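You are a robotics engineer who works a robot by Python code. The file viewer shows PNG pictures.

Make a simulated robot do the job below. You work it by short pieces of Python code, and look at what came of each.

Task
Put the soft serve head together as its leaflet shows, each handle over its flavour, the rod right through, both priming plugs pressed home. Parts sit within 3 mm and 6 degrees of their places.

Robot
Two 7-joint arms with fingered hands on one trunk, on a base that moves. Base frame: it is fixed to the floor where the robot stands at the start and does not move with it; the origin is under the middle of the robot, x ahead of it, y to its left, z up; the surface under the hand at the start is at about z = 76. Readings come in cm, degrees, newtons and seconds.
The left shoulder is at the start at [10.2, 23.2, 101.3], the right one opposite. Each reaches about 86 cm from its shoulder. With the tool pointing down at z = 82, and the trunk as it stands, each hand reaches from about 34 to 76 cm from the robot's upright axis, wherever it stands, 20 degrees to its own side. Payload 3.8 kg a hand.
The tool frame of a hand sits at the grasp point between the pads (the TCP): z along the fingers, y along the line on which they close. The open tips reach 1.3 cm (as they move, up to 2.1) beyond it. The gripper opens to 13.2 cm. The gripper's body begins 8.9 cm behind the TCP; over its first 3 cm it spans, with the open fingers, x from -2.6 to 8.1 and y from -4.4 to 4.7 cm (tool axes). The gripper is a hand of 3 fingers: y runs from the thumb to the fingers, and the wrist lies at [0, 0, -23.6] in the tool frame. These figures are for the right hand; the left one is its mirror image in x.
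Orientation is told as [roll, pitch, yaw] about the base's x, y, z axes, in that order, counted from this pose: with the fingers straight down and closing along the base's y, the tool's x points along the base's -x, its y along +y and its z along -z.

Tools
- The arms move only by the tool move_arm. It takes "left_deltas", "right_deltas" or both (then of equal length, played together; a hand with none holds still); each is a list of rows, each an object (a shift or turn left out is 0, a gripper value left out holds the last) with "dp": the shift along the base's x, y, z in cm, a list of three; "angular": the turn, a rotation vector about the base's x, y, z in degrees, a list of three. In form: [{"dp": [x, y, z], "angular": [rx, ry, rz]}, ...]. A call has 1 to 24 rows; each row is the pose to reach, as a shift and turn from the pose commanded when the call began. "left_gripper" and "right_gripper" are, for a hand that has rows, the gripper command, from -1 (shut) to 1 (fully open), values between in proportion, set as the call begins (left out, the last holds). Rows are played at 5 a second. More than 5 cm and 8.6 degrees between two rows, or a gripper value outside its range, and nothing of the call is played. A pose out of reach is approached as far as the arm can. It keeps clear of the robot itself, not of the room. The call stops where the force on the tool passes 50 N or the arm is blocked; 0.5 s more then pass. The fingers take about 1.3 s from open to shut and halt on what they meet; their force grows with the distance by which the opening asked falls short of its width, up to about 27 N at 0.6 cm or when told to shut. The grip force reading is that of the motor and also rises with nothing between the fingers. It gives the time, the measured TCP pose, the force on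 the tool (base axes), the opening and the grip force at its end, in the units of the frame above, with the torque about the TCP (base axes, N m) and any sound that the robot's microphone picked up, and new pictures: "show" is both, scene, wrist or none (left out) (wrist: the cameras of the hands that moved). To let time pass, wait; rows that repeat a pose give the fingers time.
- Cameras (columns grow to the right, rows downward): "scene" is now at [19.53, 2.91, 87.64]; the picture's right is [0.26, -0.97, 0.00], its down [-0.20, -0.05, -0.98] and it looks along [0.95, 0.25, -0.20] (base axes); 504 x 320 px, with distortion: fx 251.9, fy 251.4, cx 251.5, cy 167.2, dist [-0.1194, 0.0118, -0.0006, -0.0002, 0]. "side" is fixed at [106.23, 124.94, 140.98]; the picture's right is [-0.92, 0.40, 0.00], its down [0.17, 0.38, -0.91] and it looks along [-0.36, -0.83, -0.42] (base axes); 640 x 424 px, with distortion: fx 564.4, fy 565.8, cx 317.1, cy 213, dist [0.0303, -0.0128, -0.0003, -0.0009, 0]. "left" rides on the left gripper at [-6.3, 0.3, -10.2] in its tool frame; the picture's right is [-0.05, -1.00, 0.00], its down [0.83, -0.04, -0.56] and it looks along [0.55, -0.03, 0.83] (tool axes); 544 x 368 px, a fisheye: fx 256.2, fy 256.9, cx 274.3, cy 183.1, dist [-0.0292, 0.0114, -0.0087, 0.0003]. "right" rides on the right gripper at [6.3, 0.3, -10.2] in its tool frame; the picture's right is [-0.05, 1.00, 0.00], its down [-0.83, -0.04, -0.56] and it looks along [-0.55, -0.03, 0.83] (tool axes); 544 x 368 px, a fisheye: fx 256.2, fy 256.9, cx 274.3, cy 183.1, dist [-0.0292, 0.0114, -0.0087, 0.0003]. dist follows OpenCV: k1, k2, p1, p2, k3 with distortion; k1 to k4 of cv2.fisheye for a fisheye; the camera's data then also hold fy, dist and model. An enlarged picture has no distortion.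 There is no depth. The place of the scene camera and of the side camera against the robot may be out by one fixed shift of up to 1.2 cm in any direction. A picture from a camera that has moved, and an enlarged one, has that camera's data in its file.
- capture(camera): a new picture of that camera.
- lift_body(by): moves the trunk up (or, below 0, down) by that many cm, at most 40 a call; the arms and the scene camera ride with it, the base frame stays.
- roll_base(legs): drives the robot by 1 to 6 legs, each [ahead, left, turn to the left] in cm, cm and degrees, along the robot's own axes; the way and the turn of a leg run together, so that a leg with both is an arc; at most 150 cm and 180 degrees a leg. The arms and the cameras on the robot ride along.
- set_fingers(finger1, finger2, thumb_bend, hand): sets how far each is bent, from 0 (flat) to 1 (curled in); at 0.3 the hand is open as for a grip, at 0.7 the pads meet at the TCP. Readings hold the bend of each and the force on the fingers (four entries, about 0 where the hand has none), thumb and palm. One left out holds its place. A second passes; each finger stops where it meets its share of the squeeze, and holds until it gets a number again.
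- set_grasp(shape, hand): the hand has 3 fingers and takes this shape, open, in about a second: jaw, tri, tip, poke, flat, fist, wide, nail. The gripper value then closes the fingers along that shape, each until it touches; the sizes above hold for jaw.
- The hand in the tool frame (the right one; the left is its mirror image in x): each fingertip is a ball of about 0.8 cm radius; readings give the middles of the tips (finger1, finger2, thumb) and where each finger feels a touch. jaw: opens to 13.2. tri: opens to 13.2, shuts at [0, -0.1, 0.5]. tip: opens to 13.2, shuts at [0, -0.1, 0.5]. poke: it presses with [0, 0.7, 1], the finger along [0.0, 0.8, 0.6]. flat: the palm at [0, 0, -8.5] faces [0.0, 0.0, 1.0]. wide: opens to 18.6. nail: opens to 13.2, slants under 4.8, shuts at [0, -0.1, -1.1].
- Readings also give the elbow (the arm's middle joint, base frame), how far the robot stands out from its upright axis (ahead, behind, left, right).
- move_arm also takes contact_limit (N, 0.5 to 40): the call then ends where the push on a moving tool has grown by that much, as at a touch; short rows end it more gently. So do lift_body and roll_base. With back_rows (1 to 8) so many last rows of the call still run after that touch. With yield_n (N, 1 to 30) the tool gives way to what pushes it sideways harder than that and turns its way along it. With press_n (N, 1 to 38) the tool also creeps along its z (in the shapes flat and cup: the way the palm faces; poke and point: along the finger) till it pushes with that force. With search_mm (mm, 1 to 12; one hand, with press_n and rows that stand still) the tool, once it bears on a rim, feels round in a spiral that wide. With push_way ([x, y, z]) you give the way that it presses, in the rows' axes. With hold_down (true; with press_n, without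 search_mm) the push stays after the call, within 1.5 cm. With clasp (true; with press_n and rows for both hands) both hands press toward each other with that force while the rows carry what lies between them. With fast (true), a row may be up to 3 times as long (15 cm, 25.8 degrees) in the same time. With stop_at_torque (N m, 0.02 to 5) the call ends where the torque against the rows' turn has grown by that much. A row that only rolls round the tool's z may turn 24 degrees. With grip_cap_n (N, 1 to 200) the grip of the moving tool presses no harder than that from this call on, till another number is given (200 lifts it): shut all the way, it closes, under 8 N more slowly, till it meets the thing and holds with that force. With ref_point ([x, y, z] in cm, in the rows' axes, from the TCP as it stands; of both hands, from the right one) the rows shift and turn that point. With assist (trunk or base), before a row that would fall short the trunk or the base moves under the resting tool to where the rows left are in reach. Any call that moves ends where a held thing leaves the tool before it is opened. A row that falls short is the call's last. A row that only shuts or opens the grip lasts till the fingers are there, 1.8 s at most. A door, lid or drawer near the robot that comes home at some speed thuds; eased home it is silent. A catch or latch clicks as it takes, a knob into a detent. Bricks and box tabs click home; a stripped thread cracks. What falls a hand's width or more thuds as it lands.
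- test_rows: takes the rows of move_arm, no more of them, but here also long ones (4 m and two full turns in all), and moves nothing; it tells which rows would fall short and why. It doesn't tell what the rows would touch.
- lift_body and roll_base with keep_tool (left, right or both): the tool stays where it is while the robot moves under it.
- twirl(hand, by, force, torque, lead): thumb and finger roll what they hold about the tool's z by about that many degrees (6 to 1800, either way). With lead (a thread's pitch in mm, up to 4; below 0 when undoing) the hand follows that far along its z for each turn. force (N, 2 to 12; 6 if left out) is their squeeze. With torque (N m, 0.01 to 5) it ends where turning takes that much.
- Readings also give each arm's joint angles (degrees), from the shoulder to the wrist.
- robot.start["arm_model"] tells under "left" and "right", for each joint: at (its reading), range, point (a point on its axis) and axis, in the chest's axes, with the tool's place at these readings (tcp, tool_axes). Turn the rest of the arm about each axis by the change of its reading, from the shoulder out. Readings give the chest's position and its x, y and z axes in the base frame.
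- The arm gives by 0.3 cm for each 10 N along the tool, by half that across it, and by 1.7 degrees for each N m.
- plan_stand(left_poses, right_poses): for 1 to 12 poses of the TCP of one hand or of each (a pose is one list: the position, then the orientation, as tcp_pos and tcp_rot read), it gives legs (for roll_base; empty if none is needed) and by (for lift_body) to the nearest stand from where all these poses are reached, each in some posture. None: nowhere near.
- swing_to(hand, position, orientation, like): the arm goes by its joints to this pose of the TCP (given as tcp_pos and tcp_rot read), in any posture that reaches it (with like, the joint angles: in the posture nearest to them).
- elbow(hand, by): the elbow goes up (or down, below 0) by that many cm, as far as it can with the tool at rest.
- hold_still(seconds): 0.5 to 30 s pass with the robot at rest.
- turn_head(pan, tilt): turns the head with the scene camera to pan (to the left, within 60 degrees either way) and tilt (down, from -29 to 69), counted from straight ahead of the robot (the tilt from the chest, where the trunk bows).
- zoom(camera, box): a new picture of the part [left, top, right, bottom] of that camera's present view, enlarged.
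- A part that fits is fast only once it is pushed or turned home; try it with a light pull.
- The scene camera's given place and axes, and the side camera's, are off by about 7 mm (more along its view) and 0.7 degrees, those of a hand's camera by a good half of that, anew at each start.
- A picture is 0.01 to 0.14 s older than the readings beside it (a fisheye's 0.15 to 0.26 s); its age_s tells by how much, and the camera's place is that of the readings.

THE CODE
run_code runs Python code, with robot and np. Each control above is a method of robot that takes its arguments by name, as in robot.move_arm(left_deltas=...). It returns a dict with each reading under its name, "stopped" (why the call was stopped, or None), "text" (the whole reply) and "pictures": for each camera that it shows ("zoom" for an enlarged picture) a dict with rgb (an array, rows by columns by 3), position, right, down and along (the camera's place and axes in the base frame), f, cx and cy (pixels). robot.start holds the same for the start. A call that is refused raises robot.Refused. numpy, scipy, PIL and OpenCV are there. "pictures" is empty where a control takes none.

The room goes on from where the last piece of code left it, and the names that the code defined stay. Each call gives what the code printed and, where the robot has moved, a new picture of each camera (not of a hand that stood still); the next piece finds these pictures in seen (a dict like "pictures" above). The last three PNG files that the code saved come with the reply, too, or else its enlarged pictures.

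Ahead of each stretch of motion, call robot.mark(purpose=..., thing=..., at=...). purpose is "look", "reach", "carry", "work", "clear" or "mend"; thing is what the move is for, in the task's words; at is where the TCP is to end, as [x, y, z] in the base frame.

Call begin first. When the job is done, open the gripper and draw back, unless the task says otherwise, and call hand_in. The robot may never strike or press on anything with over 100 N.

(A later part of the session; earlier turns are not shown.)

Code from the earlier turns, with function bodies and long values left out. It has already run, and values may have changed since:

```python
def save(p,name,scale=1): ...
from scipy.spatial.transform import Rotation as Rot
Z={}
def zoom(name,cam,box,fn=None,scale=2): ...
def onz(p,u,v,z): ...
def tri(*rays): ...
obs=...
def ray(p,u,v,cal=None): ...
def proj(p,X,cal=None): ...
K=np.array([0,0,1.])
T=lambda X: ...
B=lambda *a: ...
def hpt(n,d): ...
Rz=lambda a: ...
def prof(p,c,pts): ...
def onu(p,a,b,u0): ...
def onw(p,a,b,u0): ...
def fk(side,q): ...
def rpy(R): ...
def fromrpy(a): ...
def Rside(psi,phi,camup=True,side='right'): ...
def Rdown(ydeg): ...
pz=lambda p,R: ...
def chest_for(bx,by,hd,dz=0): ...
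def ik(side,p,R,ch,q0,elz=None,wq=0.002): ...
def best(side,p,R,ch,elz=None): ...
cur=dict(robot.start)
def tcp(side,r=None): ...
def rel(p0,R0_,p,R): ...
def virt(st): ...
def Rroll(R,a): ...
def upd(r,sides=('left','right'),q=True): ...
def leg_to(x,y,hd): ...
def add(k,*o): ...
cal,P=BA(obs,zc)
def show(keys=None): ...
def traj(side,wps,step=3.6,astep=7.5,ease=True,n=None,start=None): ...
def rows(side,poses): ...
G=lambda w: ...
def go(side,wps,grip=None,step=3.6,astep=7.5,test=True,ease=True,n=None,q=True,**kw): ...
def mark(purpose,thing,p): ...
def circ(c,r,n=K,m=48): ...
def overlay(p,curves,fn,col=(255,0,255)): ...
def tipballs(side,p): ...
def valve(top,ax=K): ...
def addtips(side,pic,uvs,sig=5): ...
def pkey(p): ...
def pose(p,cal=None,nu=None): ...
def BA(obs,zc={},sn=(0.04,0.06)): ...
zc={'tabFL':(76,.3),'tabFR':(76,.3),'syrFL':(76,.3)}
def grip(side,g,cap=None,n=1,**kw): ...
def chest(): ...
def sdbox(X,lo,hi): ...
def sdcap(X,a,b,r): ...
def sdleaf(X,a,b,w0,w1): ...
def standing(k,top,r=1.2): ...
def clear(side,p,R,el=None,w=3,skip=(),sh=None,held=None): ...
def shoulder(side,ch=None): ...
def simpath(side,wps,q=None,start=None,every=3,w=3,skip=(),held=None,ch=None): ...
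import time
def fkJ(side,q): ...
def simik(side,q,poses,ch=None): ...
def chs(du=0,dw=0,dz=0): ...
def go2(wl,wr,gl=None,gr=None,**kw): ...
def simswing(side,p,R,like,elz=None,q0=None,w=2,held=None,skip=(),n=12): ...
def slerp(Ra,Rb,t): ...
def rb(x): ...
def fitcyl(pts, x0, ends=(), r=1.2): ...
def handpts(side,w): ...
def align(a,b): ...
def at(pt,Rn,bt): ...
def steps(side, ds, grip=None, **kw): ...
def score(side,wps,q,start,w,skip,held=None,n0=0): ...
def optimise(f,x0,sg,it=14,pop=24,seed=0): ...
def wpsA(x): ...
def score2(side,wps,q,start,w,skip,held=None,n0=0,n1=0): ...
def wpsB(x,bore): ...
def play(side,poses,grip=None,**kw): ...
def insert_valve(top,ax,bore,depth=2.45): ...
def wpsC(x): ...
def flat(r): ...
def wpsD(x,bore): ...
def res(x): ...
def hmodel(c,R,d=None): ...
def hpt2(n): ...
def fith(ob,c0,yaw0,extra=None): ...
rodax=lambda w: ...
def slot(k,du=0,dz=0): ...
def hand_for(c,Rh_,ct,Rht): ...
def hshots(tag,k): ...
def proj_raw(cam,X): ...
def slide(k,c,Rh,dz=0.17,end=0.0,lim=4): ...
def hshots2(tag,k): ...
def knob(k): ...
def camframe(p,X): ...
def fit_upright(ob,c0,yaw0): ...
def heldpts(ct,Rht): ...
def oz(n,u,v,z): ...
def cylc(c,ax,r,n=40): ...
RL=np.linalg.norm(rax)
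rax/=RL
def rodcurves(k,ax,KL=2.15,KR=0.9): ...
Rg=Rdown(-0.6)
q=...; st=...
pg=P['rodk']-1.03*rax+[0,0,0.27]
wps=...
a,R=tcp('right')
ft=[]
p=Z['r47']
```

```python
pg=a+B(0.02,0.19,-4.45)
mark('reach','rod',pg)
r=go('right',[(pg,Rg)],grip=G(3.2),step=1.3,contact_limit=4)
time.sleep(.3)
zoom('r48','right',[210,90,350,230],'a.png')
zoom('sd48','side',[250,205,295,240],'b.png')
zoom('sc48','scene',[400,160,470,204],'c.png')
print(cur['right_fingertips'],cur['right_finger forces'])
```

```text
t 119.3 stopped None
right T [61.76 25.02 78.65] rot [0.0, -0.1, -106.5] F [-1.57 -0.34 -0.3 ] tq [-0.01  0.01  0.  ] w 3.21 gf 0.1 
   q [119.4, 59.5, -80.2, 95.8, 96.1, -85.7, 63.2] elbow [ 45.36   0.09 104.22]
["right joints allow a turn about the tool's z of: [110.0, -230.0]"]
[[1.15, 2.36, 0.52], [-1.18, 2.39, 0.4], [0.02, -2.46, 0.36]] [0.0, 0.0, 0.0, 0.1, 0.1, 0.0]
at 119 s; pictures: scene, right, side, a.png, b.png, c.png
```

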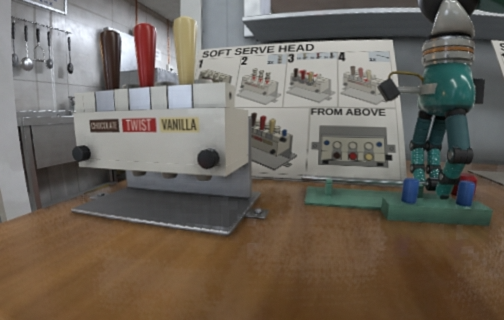

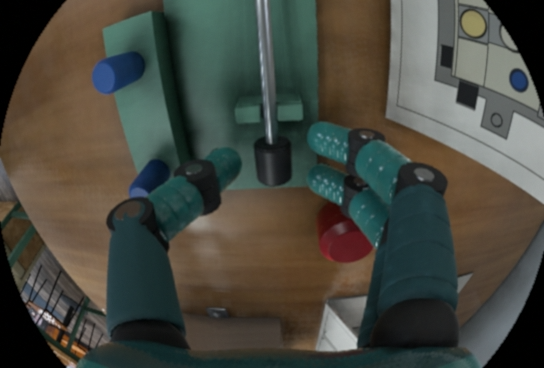

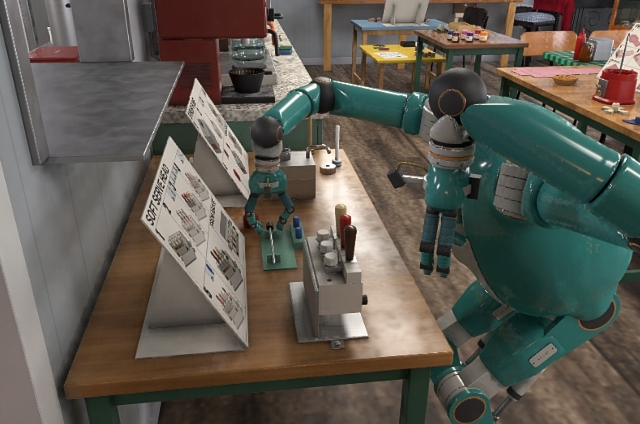

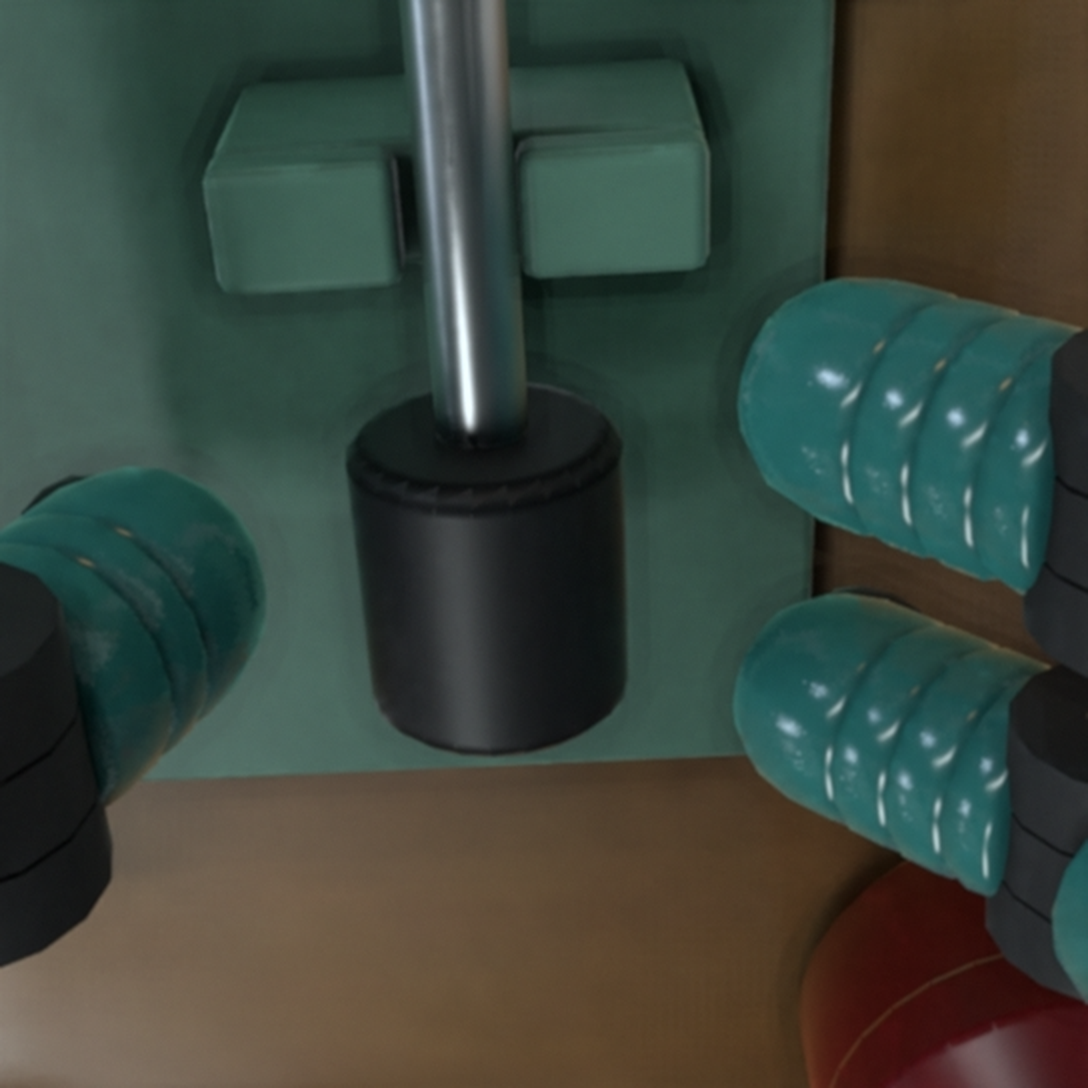

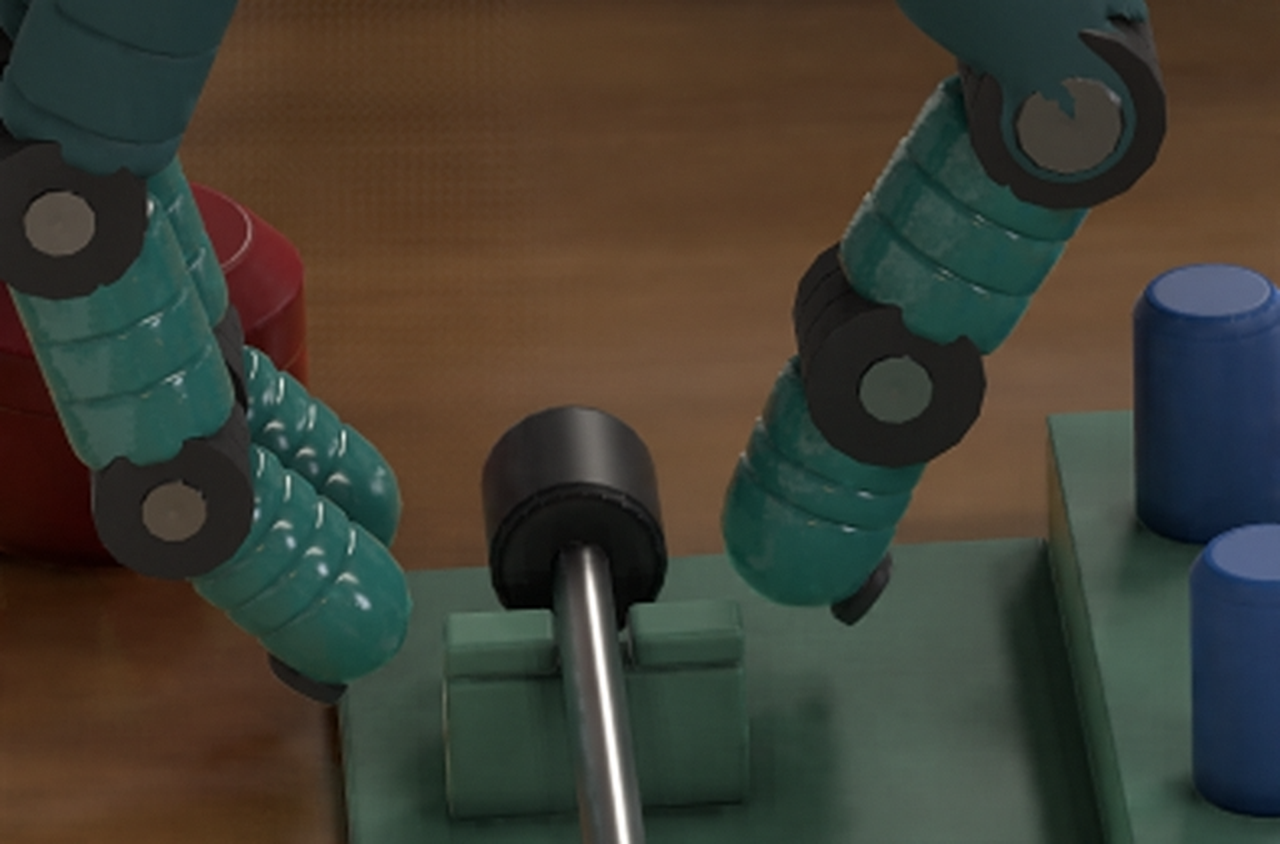

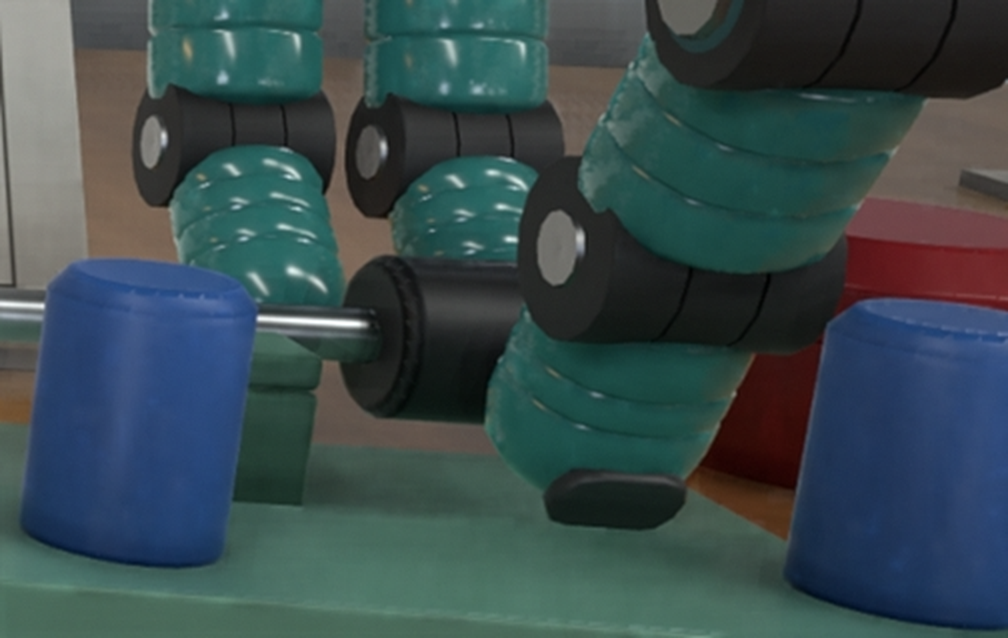

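```python
r=steps('right',[(-0.13,0,0.05)]*3,grip=G(0.95))
time.sleep(.3)
zoom('r49','right',[210,90,350,230],'a.png')
zoom('sd49','side',[250,205,295,240],'b.png')
zoom('sc49','scene',[300,160,470,210],'c.png')
```

```text
t 120.4 stopped None
right T [61.57 25.24 78.62] rot [0.0, -0.1, -106.5] F [-0.98 -0.59 -0.9 ] tq [ 0.   -0.01  0.01] w 1.64 gf 27.2 
   q [119.4, 59.5, -80.2, 96.1, 96.1, -85.8, 63.4] elbow [ 45.36   0.09 104.22]
[[1.26, 1.48, 0.34], [-1.27, 1.57, 0.36], [0.02, -1.38, 0.32]] [8.1, 7.9, 0.0, 0.0, 16.8, 0.0]
[]
at 120 s; pictures: scene, right, side, a.png, b.png, c.png
```

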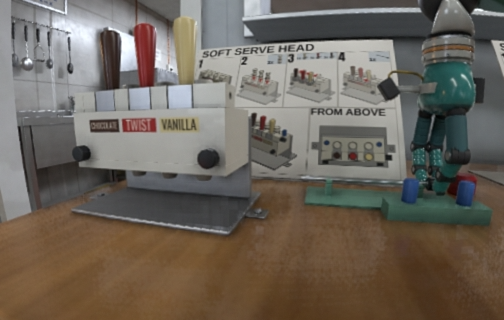

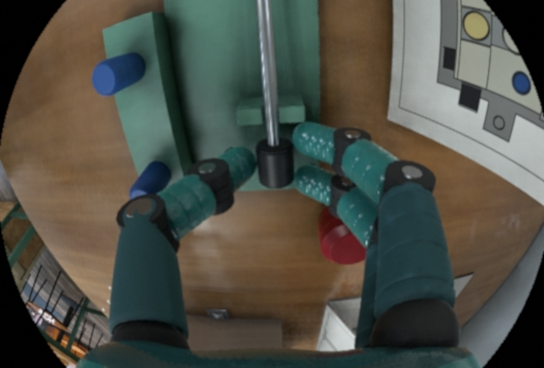

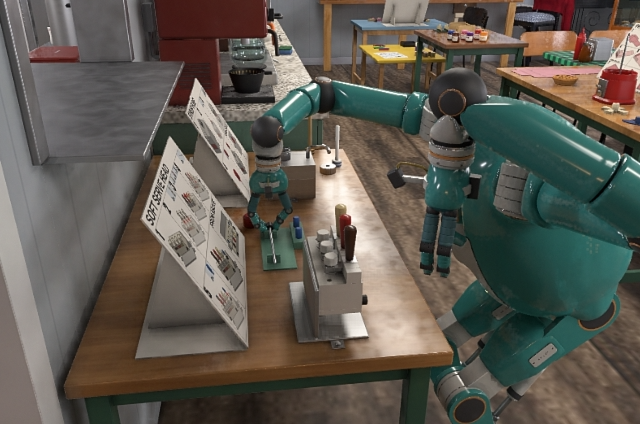

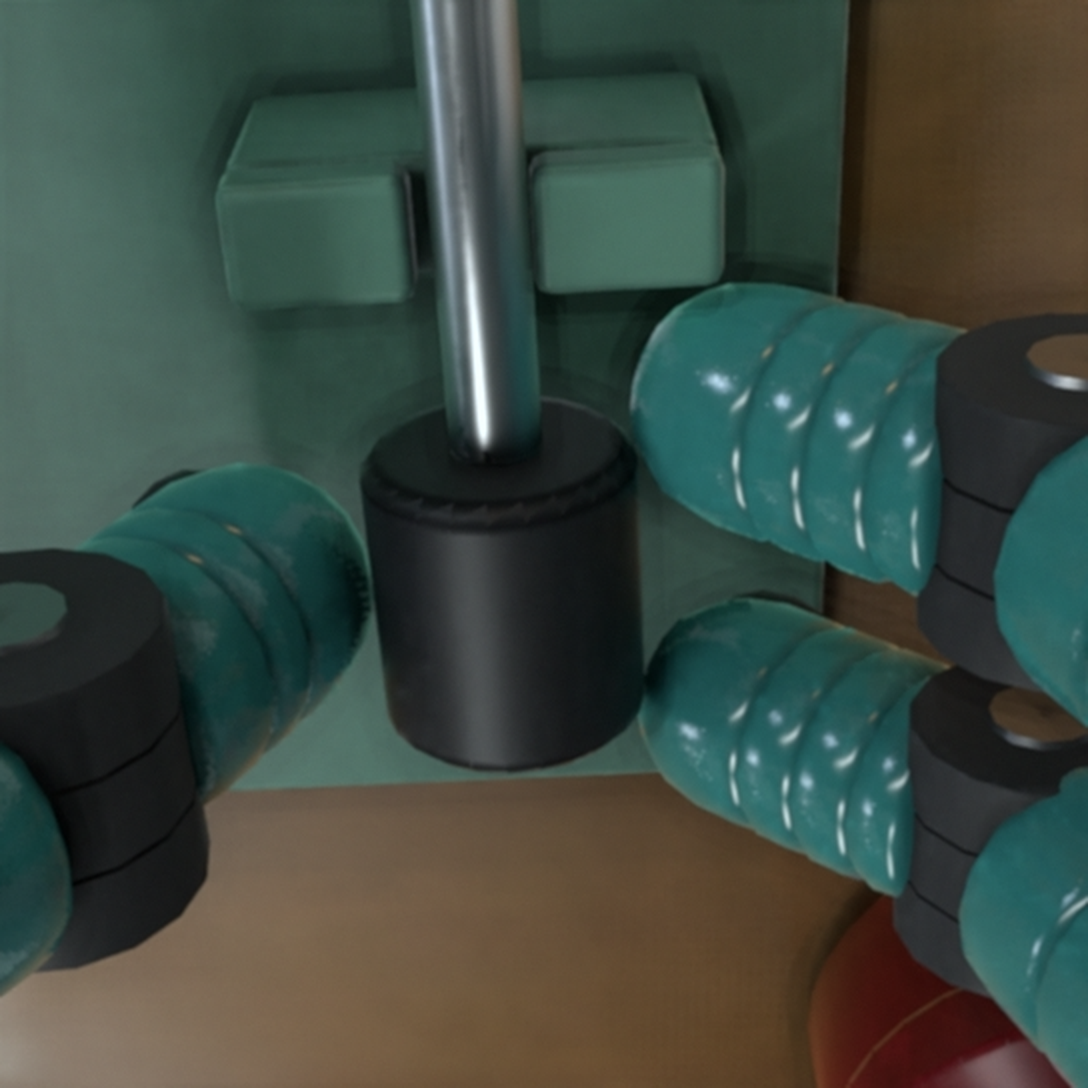

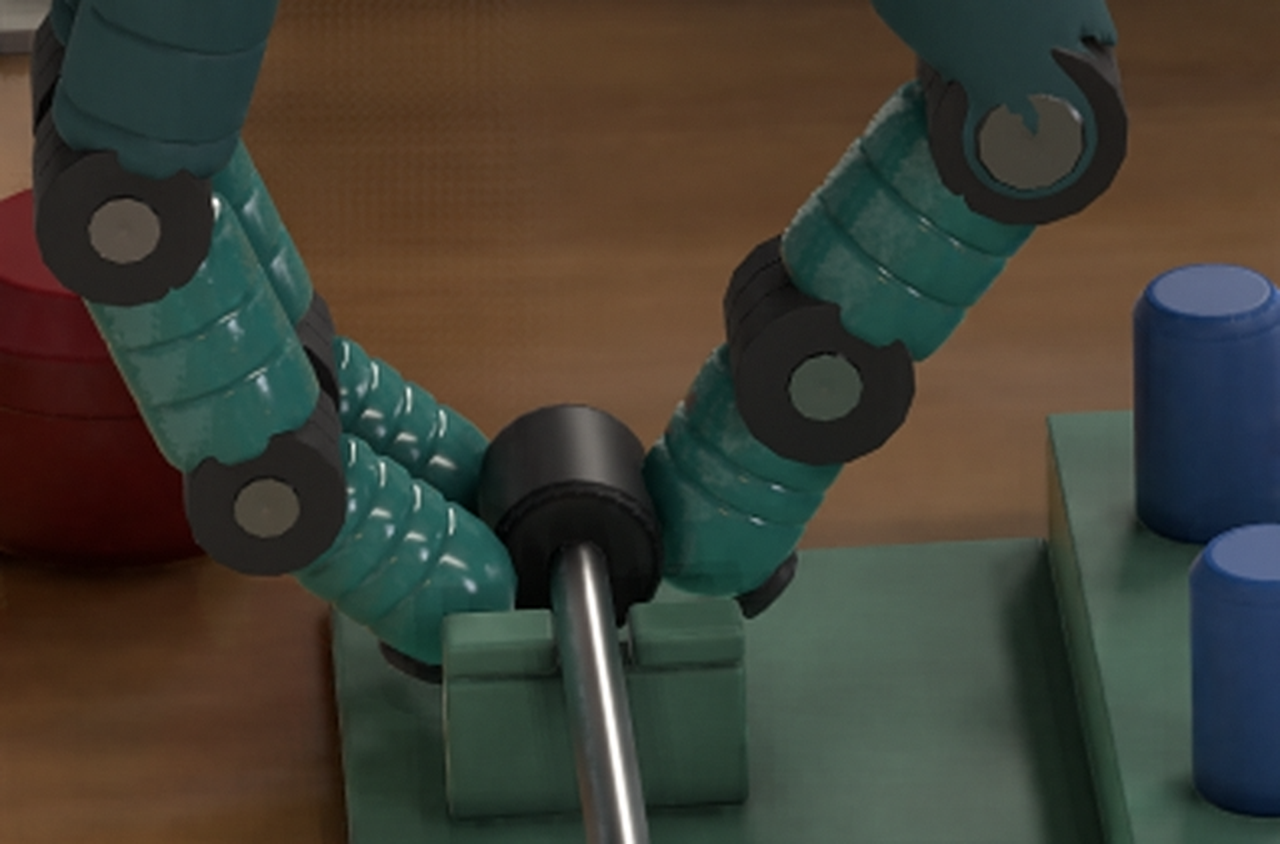

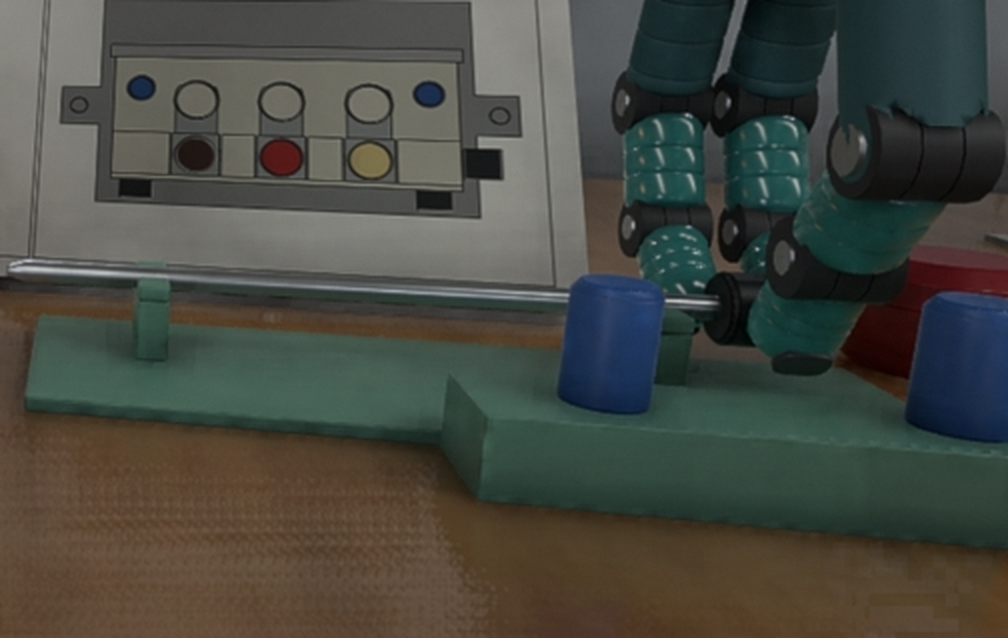

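```python
a,R=tcp('right')
mark('carry','rod',B(49.3,30.2,89))
r=steps('right',[(0,-.03,.4),(0,-.08,1.1),(0,-.1,2.0),(0,-.1,2.6)])
time.sleep(.3)
zoom('r50','right',[210,90,350,230],'a.png')
zoom('sd50','side',[250,205,310,265],'b.png')
zoom('sc50','scene',[300,145,470,210],'c.png')
```

```text
t 121.7 stopped None
right T [61.66 25.08 81.07] rot [0.1, -0.1, -106.5] F [ 0.16 -0.58 -0.8 ] tq [ 0.    0.02 -0.01] w 1.63 gf 26.4 
   q [122.3, 60.2, -80.1, 95.6, 98.5, -87.6, 62.8] elbow [ 45.19   0.42 105.58]
[[1.26, 1.48, 0.34], [-1.27, 1.57, 0.36], [-0.01, -1.32, 0.23]] [12.1, 12.0, 0.1, 0.0, 23.4, 0.0]
[]
at 122 s; pictures: scene, right, side, a.png, b.png, c.png
```

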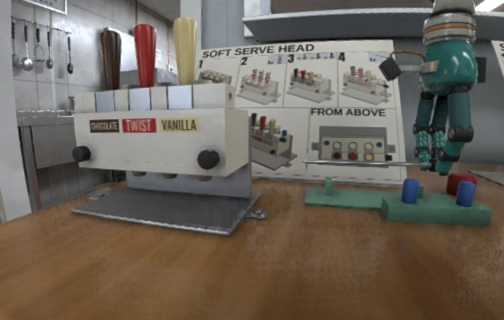

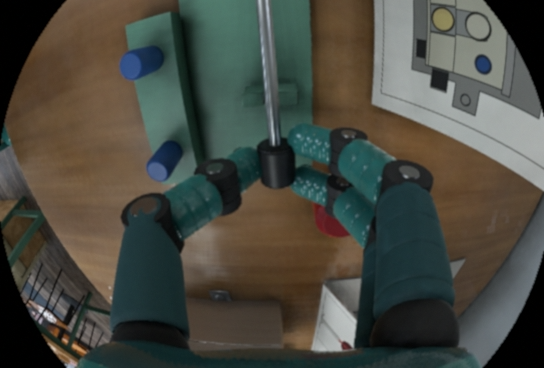

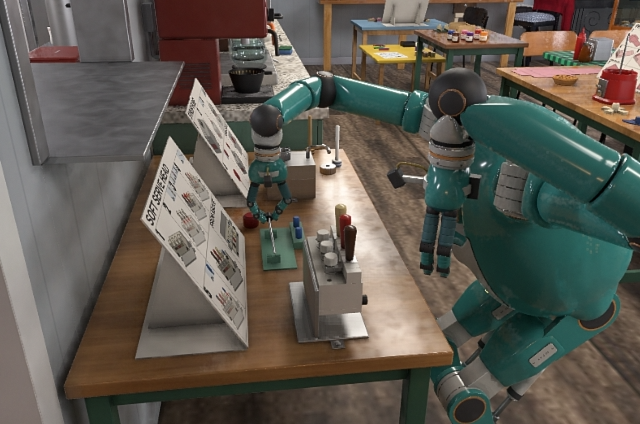

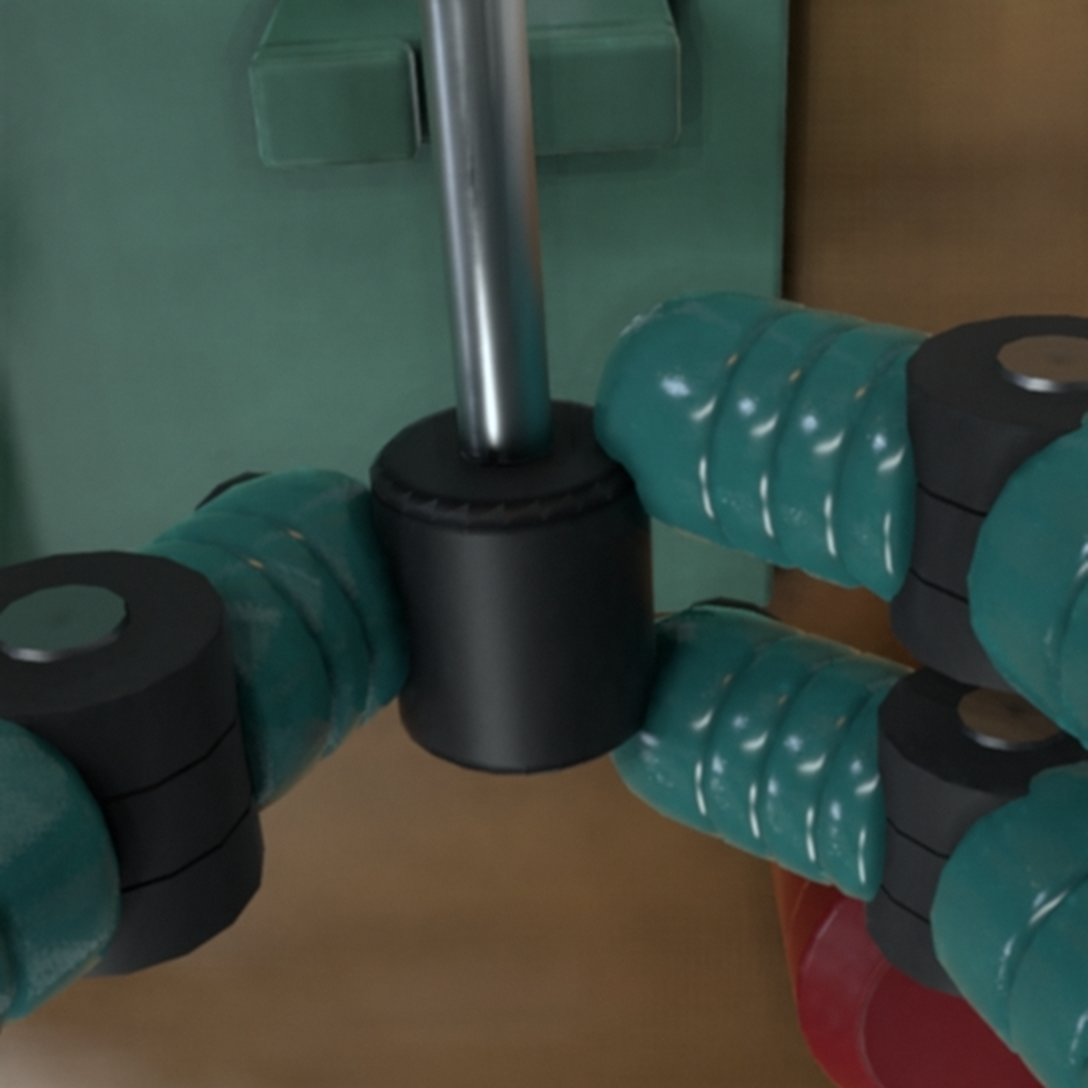

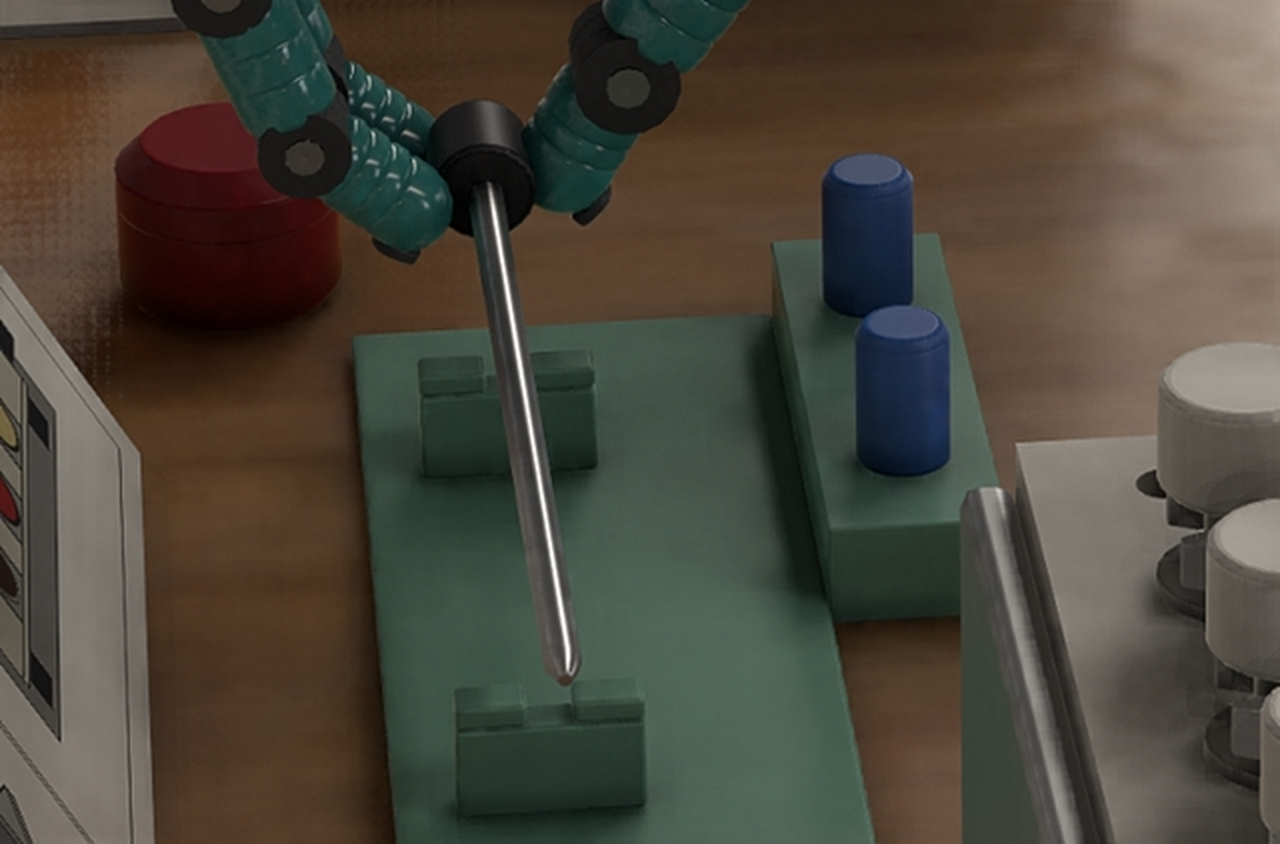

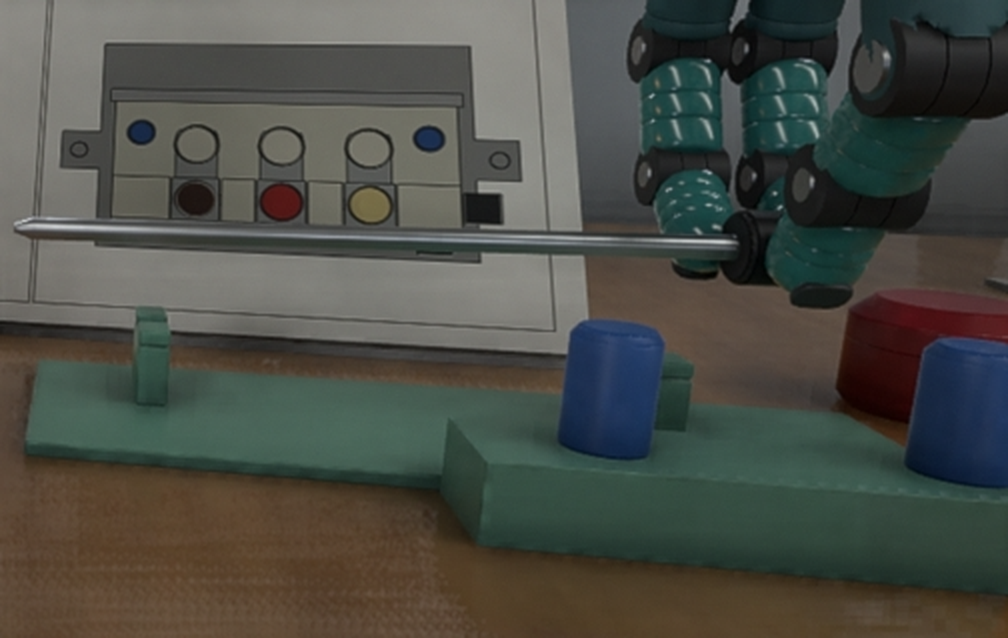

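```python
a,R=tcp('right')
tp,e1=tri(ray(Z['sd50'],566,681),ray(Z['sc50'],14,228));kf,e2=tri(ray(Z['sd50'],487,193),ray(Z['sc50'],736,247))
print(T(tp),e1,T(kf),e2,np.linalg.norm(tp-kf))
print({k:T(P[k]).round(3) for k in P if k.startswith(('rh','rodhole'))})
H0=P['rodhole'];HA=P['rh4']-H0;HA/=np.linalg.norm(HA);print(T(HA))
def rodpose(tp,kf,tipgoal,ax):
    a,R=tcp('right');d=(tp-kf)/np.linalg.norm(tp-kf);v=np.cross(d,ax);Q=Rot.from_rotvec(v/np.linalg.norm(v)*np.arcsin(np.linalg.norm(v))).as_matrix()
    return tipgoal-Q@(tp-a),Q@R
pt,Rt=rodpose(tp,kf,H0-1.2*HA,HA);print(T(pt),rpy(Rt))
wps=[(B(59.5,25.2,85),slerp(R,Rt,.3)),(B(51,27,88.7),Rt),(pt,Rt)]
simpath('right',wps,w=1.5,held=np.array([np.r_[R.T@(kf+t*(tp-kf)-a),.3] for t in np.linspace(0,1,12)]))
```

```text
[61.7  42.89 80.75] [0.01, 0.01] [61.82 26.02 80.96] [0.01, 0.01] 16.879196185669183
{'rodhole': array([49.42, 49.12, 88.73]), 'rh2': array([49.45, 55.13, 88.73]), 'rh3': array([49.48, 59.73, 88.72]), 'rh4': array([49.52, 64.35, 88.74])}
[0.01 1.   0.  ]
[49.13 30.11 88.82] [   0.09    0.66 -107.28]
0 [61. 25. 83.] [124.  61. -79.  97. 100. -89.  64.] 0.0 el [ 45.  -0. 106.] [('plugs', 2.6), ('cap', 4.6)]
3 [54. 26. 88.] [129.  66. -76. 111. 106. -92.  75.] 0.0 el [ 43.  -2. 109.] [('body', 5.0), ('lug1', 6.0)]
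6 [49. 30. 89.] [132.  62. -75. 118. 109. -91.  87.] 0.0 el [ 44.   0. 111.] [('lug1', 1.0), ('body', 1.3)]
at 122 s; pictures: none, as the robot has not moved
```

```python
wps=[(B(59.5,25.2,85),slerp(R,Rt,.3)),(B(50.5,27,88.6),Rt),(pt,Rt)]
mark('carry','rod',pt)
r=go('right',wps,step=2.6)
time.sleep(.3)
zoom('sd51','side',[295,180,355,255],'a.png')
zoom('sc51','scene',[200,70,280,120],'b.png')
zoom('sc51b','scene',[380,60,490,130],'c.png')
```

```text
t 123.8 stopped None
right T [49.25 30.16 88.93] rot [-0.3, 0.5, -107.5] F [ 0.18 -0.26 -0.9 ] tq [-0.02  0.03 -0.03] w 1.62 gf 27.0 
   q [131.9, 61.9, -74.4, 117.3, 109.4, -91.5, 87.1] elbow [ 44.21   0.49 110.51]
["right joints allow a turn about the tool's z of: [90.0, -260.0]"]
at 124 s; pictures: scene, right, side, a.png, b.png, c.png
```

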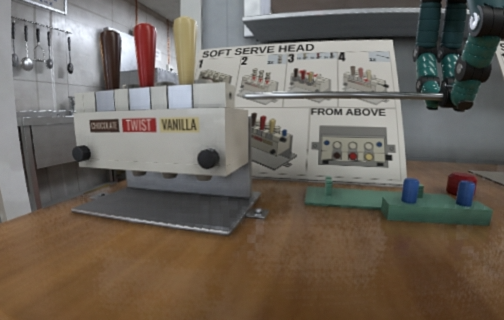

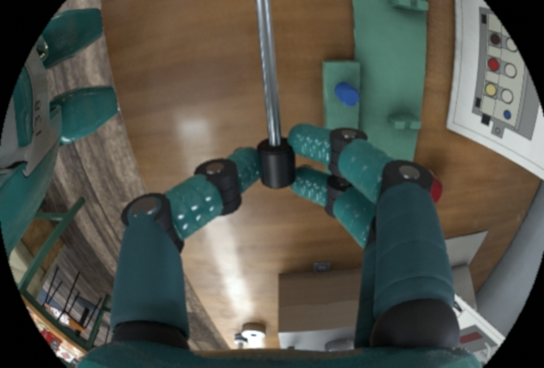

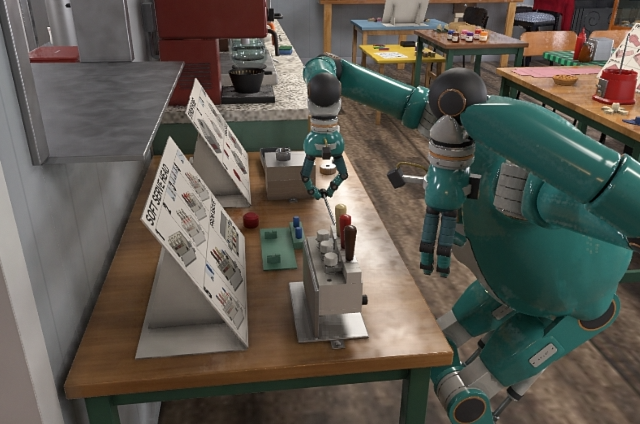

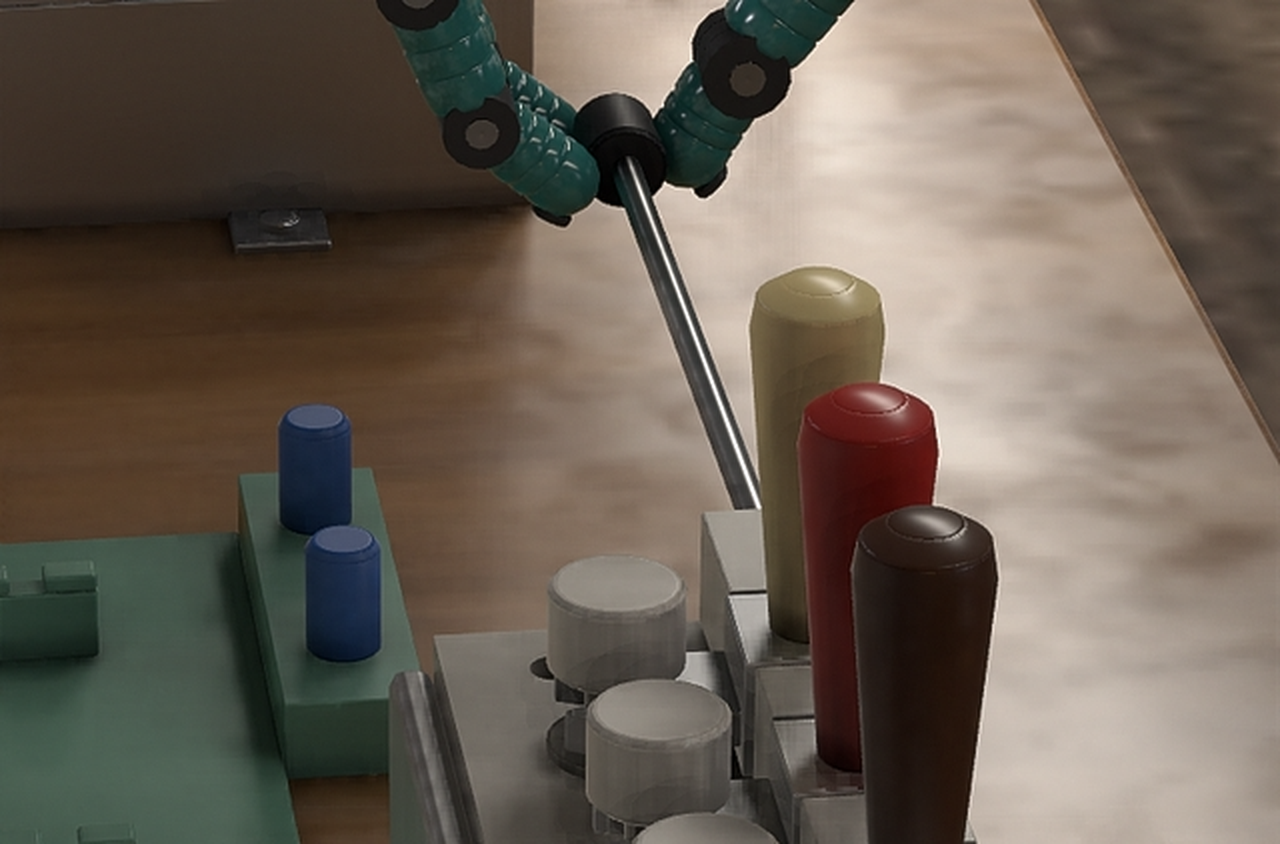

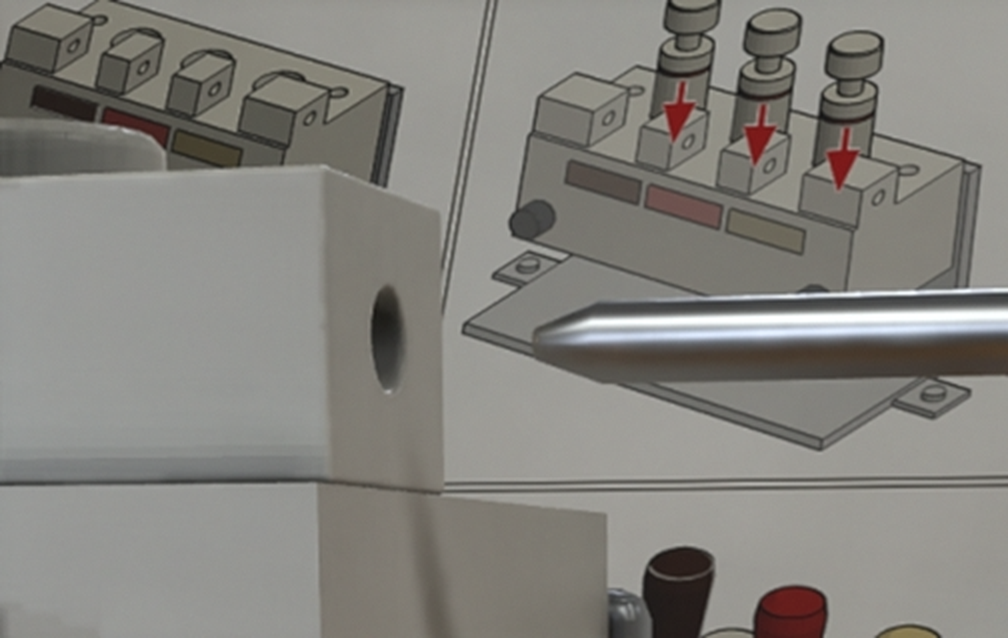

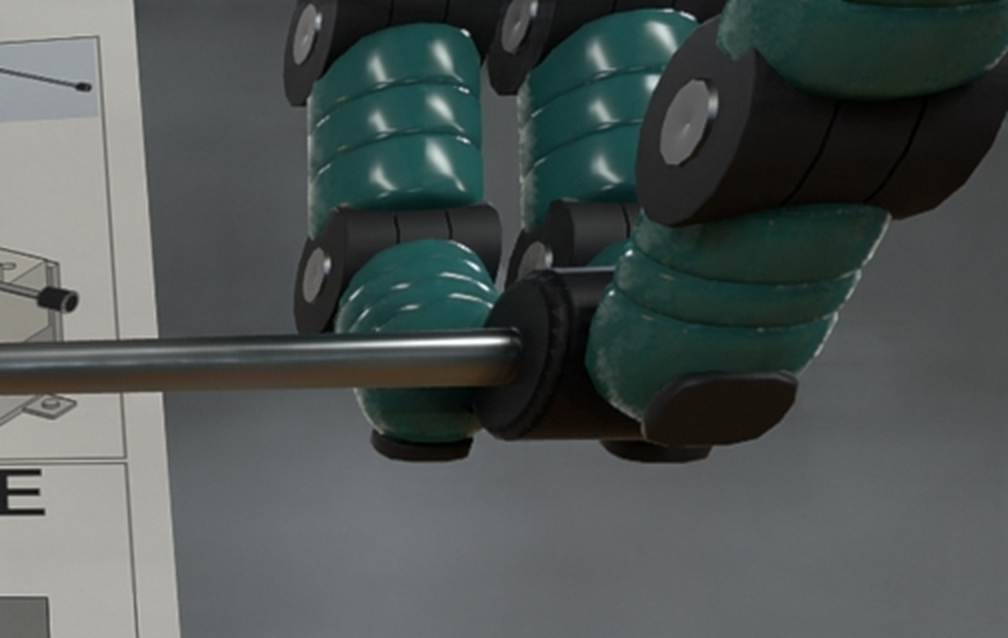

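```python
add('rodhole',('sc51',388,339));add('lugTRF',('sc51',324,166));add('lugTRR',('sc51',439,211),('sd51',702,513));add('plR',('sd51',315,418));add('plL',('sd51',342,540))
BA(obs,zc)
H0=P['rodhole'];HA=P['rh4']-H0;HA/=np.linalg.norm(HA);print(T(H0),T(HA))
def rodline(sd,p1,p2,sc_t,tpx,sc_k,kpx):
    o,d1=ray(Z[sd],*p1);_,d2=ray(Z[sd],*p2);n=np.cross(d1,d2);out=[]
    for nm,px in((sc_t,tpx),(sc_k,kpx)):
        o2,d=ray(Z[nm],*px);out.append(o2+d*((o-o2)@n)/(d@n))
    return out
tp,kf=rodline('sd51',(627,167),(742.5,500),'sc51',(535,343),'sc51b',(508,356))
print(T(tp),T(kf),np.linalg.norm(tp-kf),T((tp-kf)/np.linalg.norm(tp-kf)).round(4),T(HA).round(4))
for X in(tp,kf): s=(X-H0)@HA;print(s,T(X-H0-s*HA))
print(proj(Z['sd51'],P['lugTRR']),proj(Z['sc51'],H0))
overlay(Z['sd51'],[np.array([H0-18*HA,H0]),np.array([P['lugTRR']])],'a.png')
```

```text
{'scene': array([0.26, 0.93, 0.47, 0.49, 0.33, 0.19]), 'side': array([ 0.41,  0.64, -0.03, -0.46,  0.38, -0.11]), 'left': array([ 0.04, -0.45,  0.05,  0.12,  0.07,  0.03]), 'right': array([ 0.13,  0.33, -0.07, -0.18, -0.62, -0.17])} rms 0.54
[49.42 49.13 88.72] [0.01 1.   0.  ]
[49.52 48.01 88.67] [49.28 31.13 88.68] 16.876099850733844 [ 0.01  1.   -0.  ] [0.01 1.   0.  ]
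-1.1199513963567078 [ 0.11 -0.   -0.05]
-17.99557819969926 [-0.02  0.   -0.04]
[[703.03 512.29]] [[388.69 338.02]]
at 124 s; pictures: a.png
```

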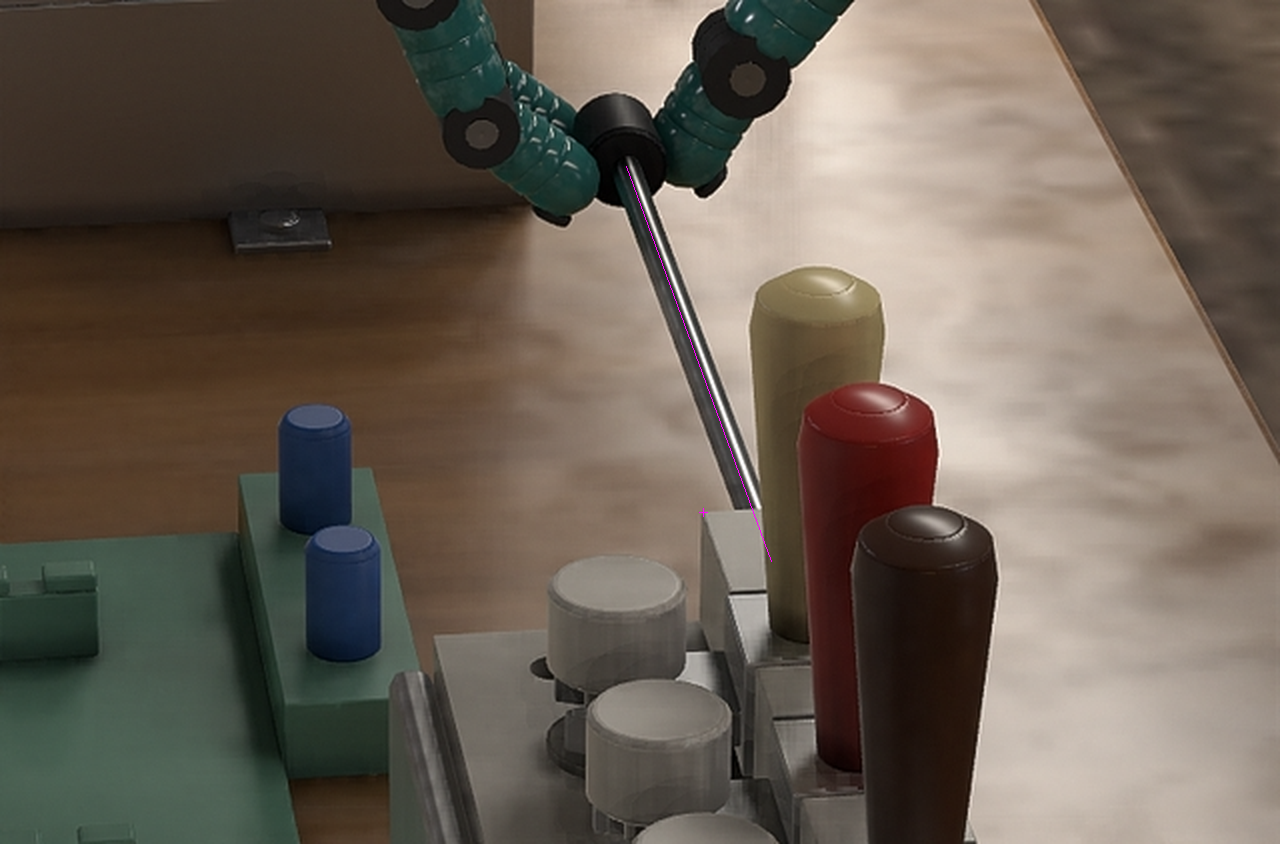

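```python
s0=(tp-H0)@HA
ss=[s0+.3,s0+.7]+list(np.arange(s0+1.1,7.6,.5))
ps=[rodpose(tp,kf,H0+s*HA+[0,0,-0.01],HA) for s in ss]
print(len(ps))
mark('work','rod through lugs and handles',ps[-1][0])
r=play('right',ps,contact_limit=6)
time.sleep(.3)
zoom('sd52','side',[305,195,365,265],'a.png')
zoom('sc52','scene',[70,50,400,135],'b.png')
```

```text
18
t 127.8 stopped None
right T [49.08 38.72 88.95] rot [-0.3, 0.5, -107.2] F [ 0.5   0.45 -0.6 ] tq [-0.02  0.04 -0.06] w 1.62 gf 27.2 
   q [134.9, 46.6, -75.6, 107.6, 108.3, -90.8, 92.4] elbow [ 46.67   9.07 111.2 ]
[[1.26, 1.48, 0.34], [-1.27, 1.57, 0.36], [-0.01, -1.32, 0.23]] [12.5, 12.2, 0.0, 0.1, 23.4, 0.0]
[]
at 128 s; pictures: scene, right, side, a.png, b.png
```

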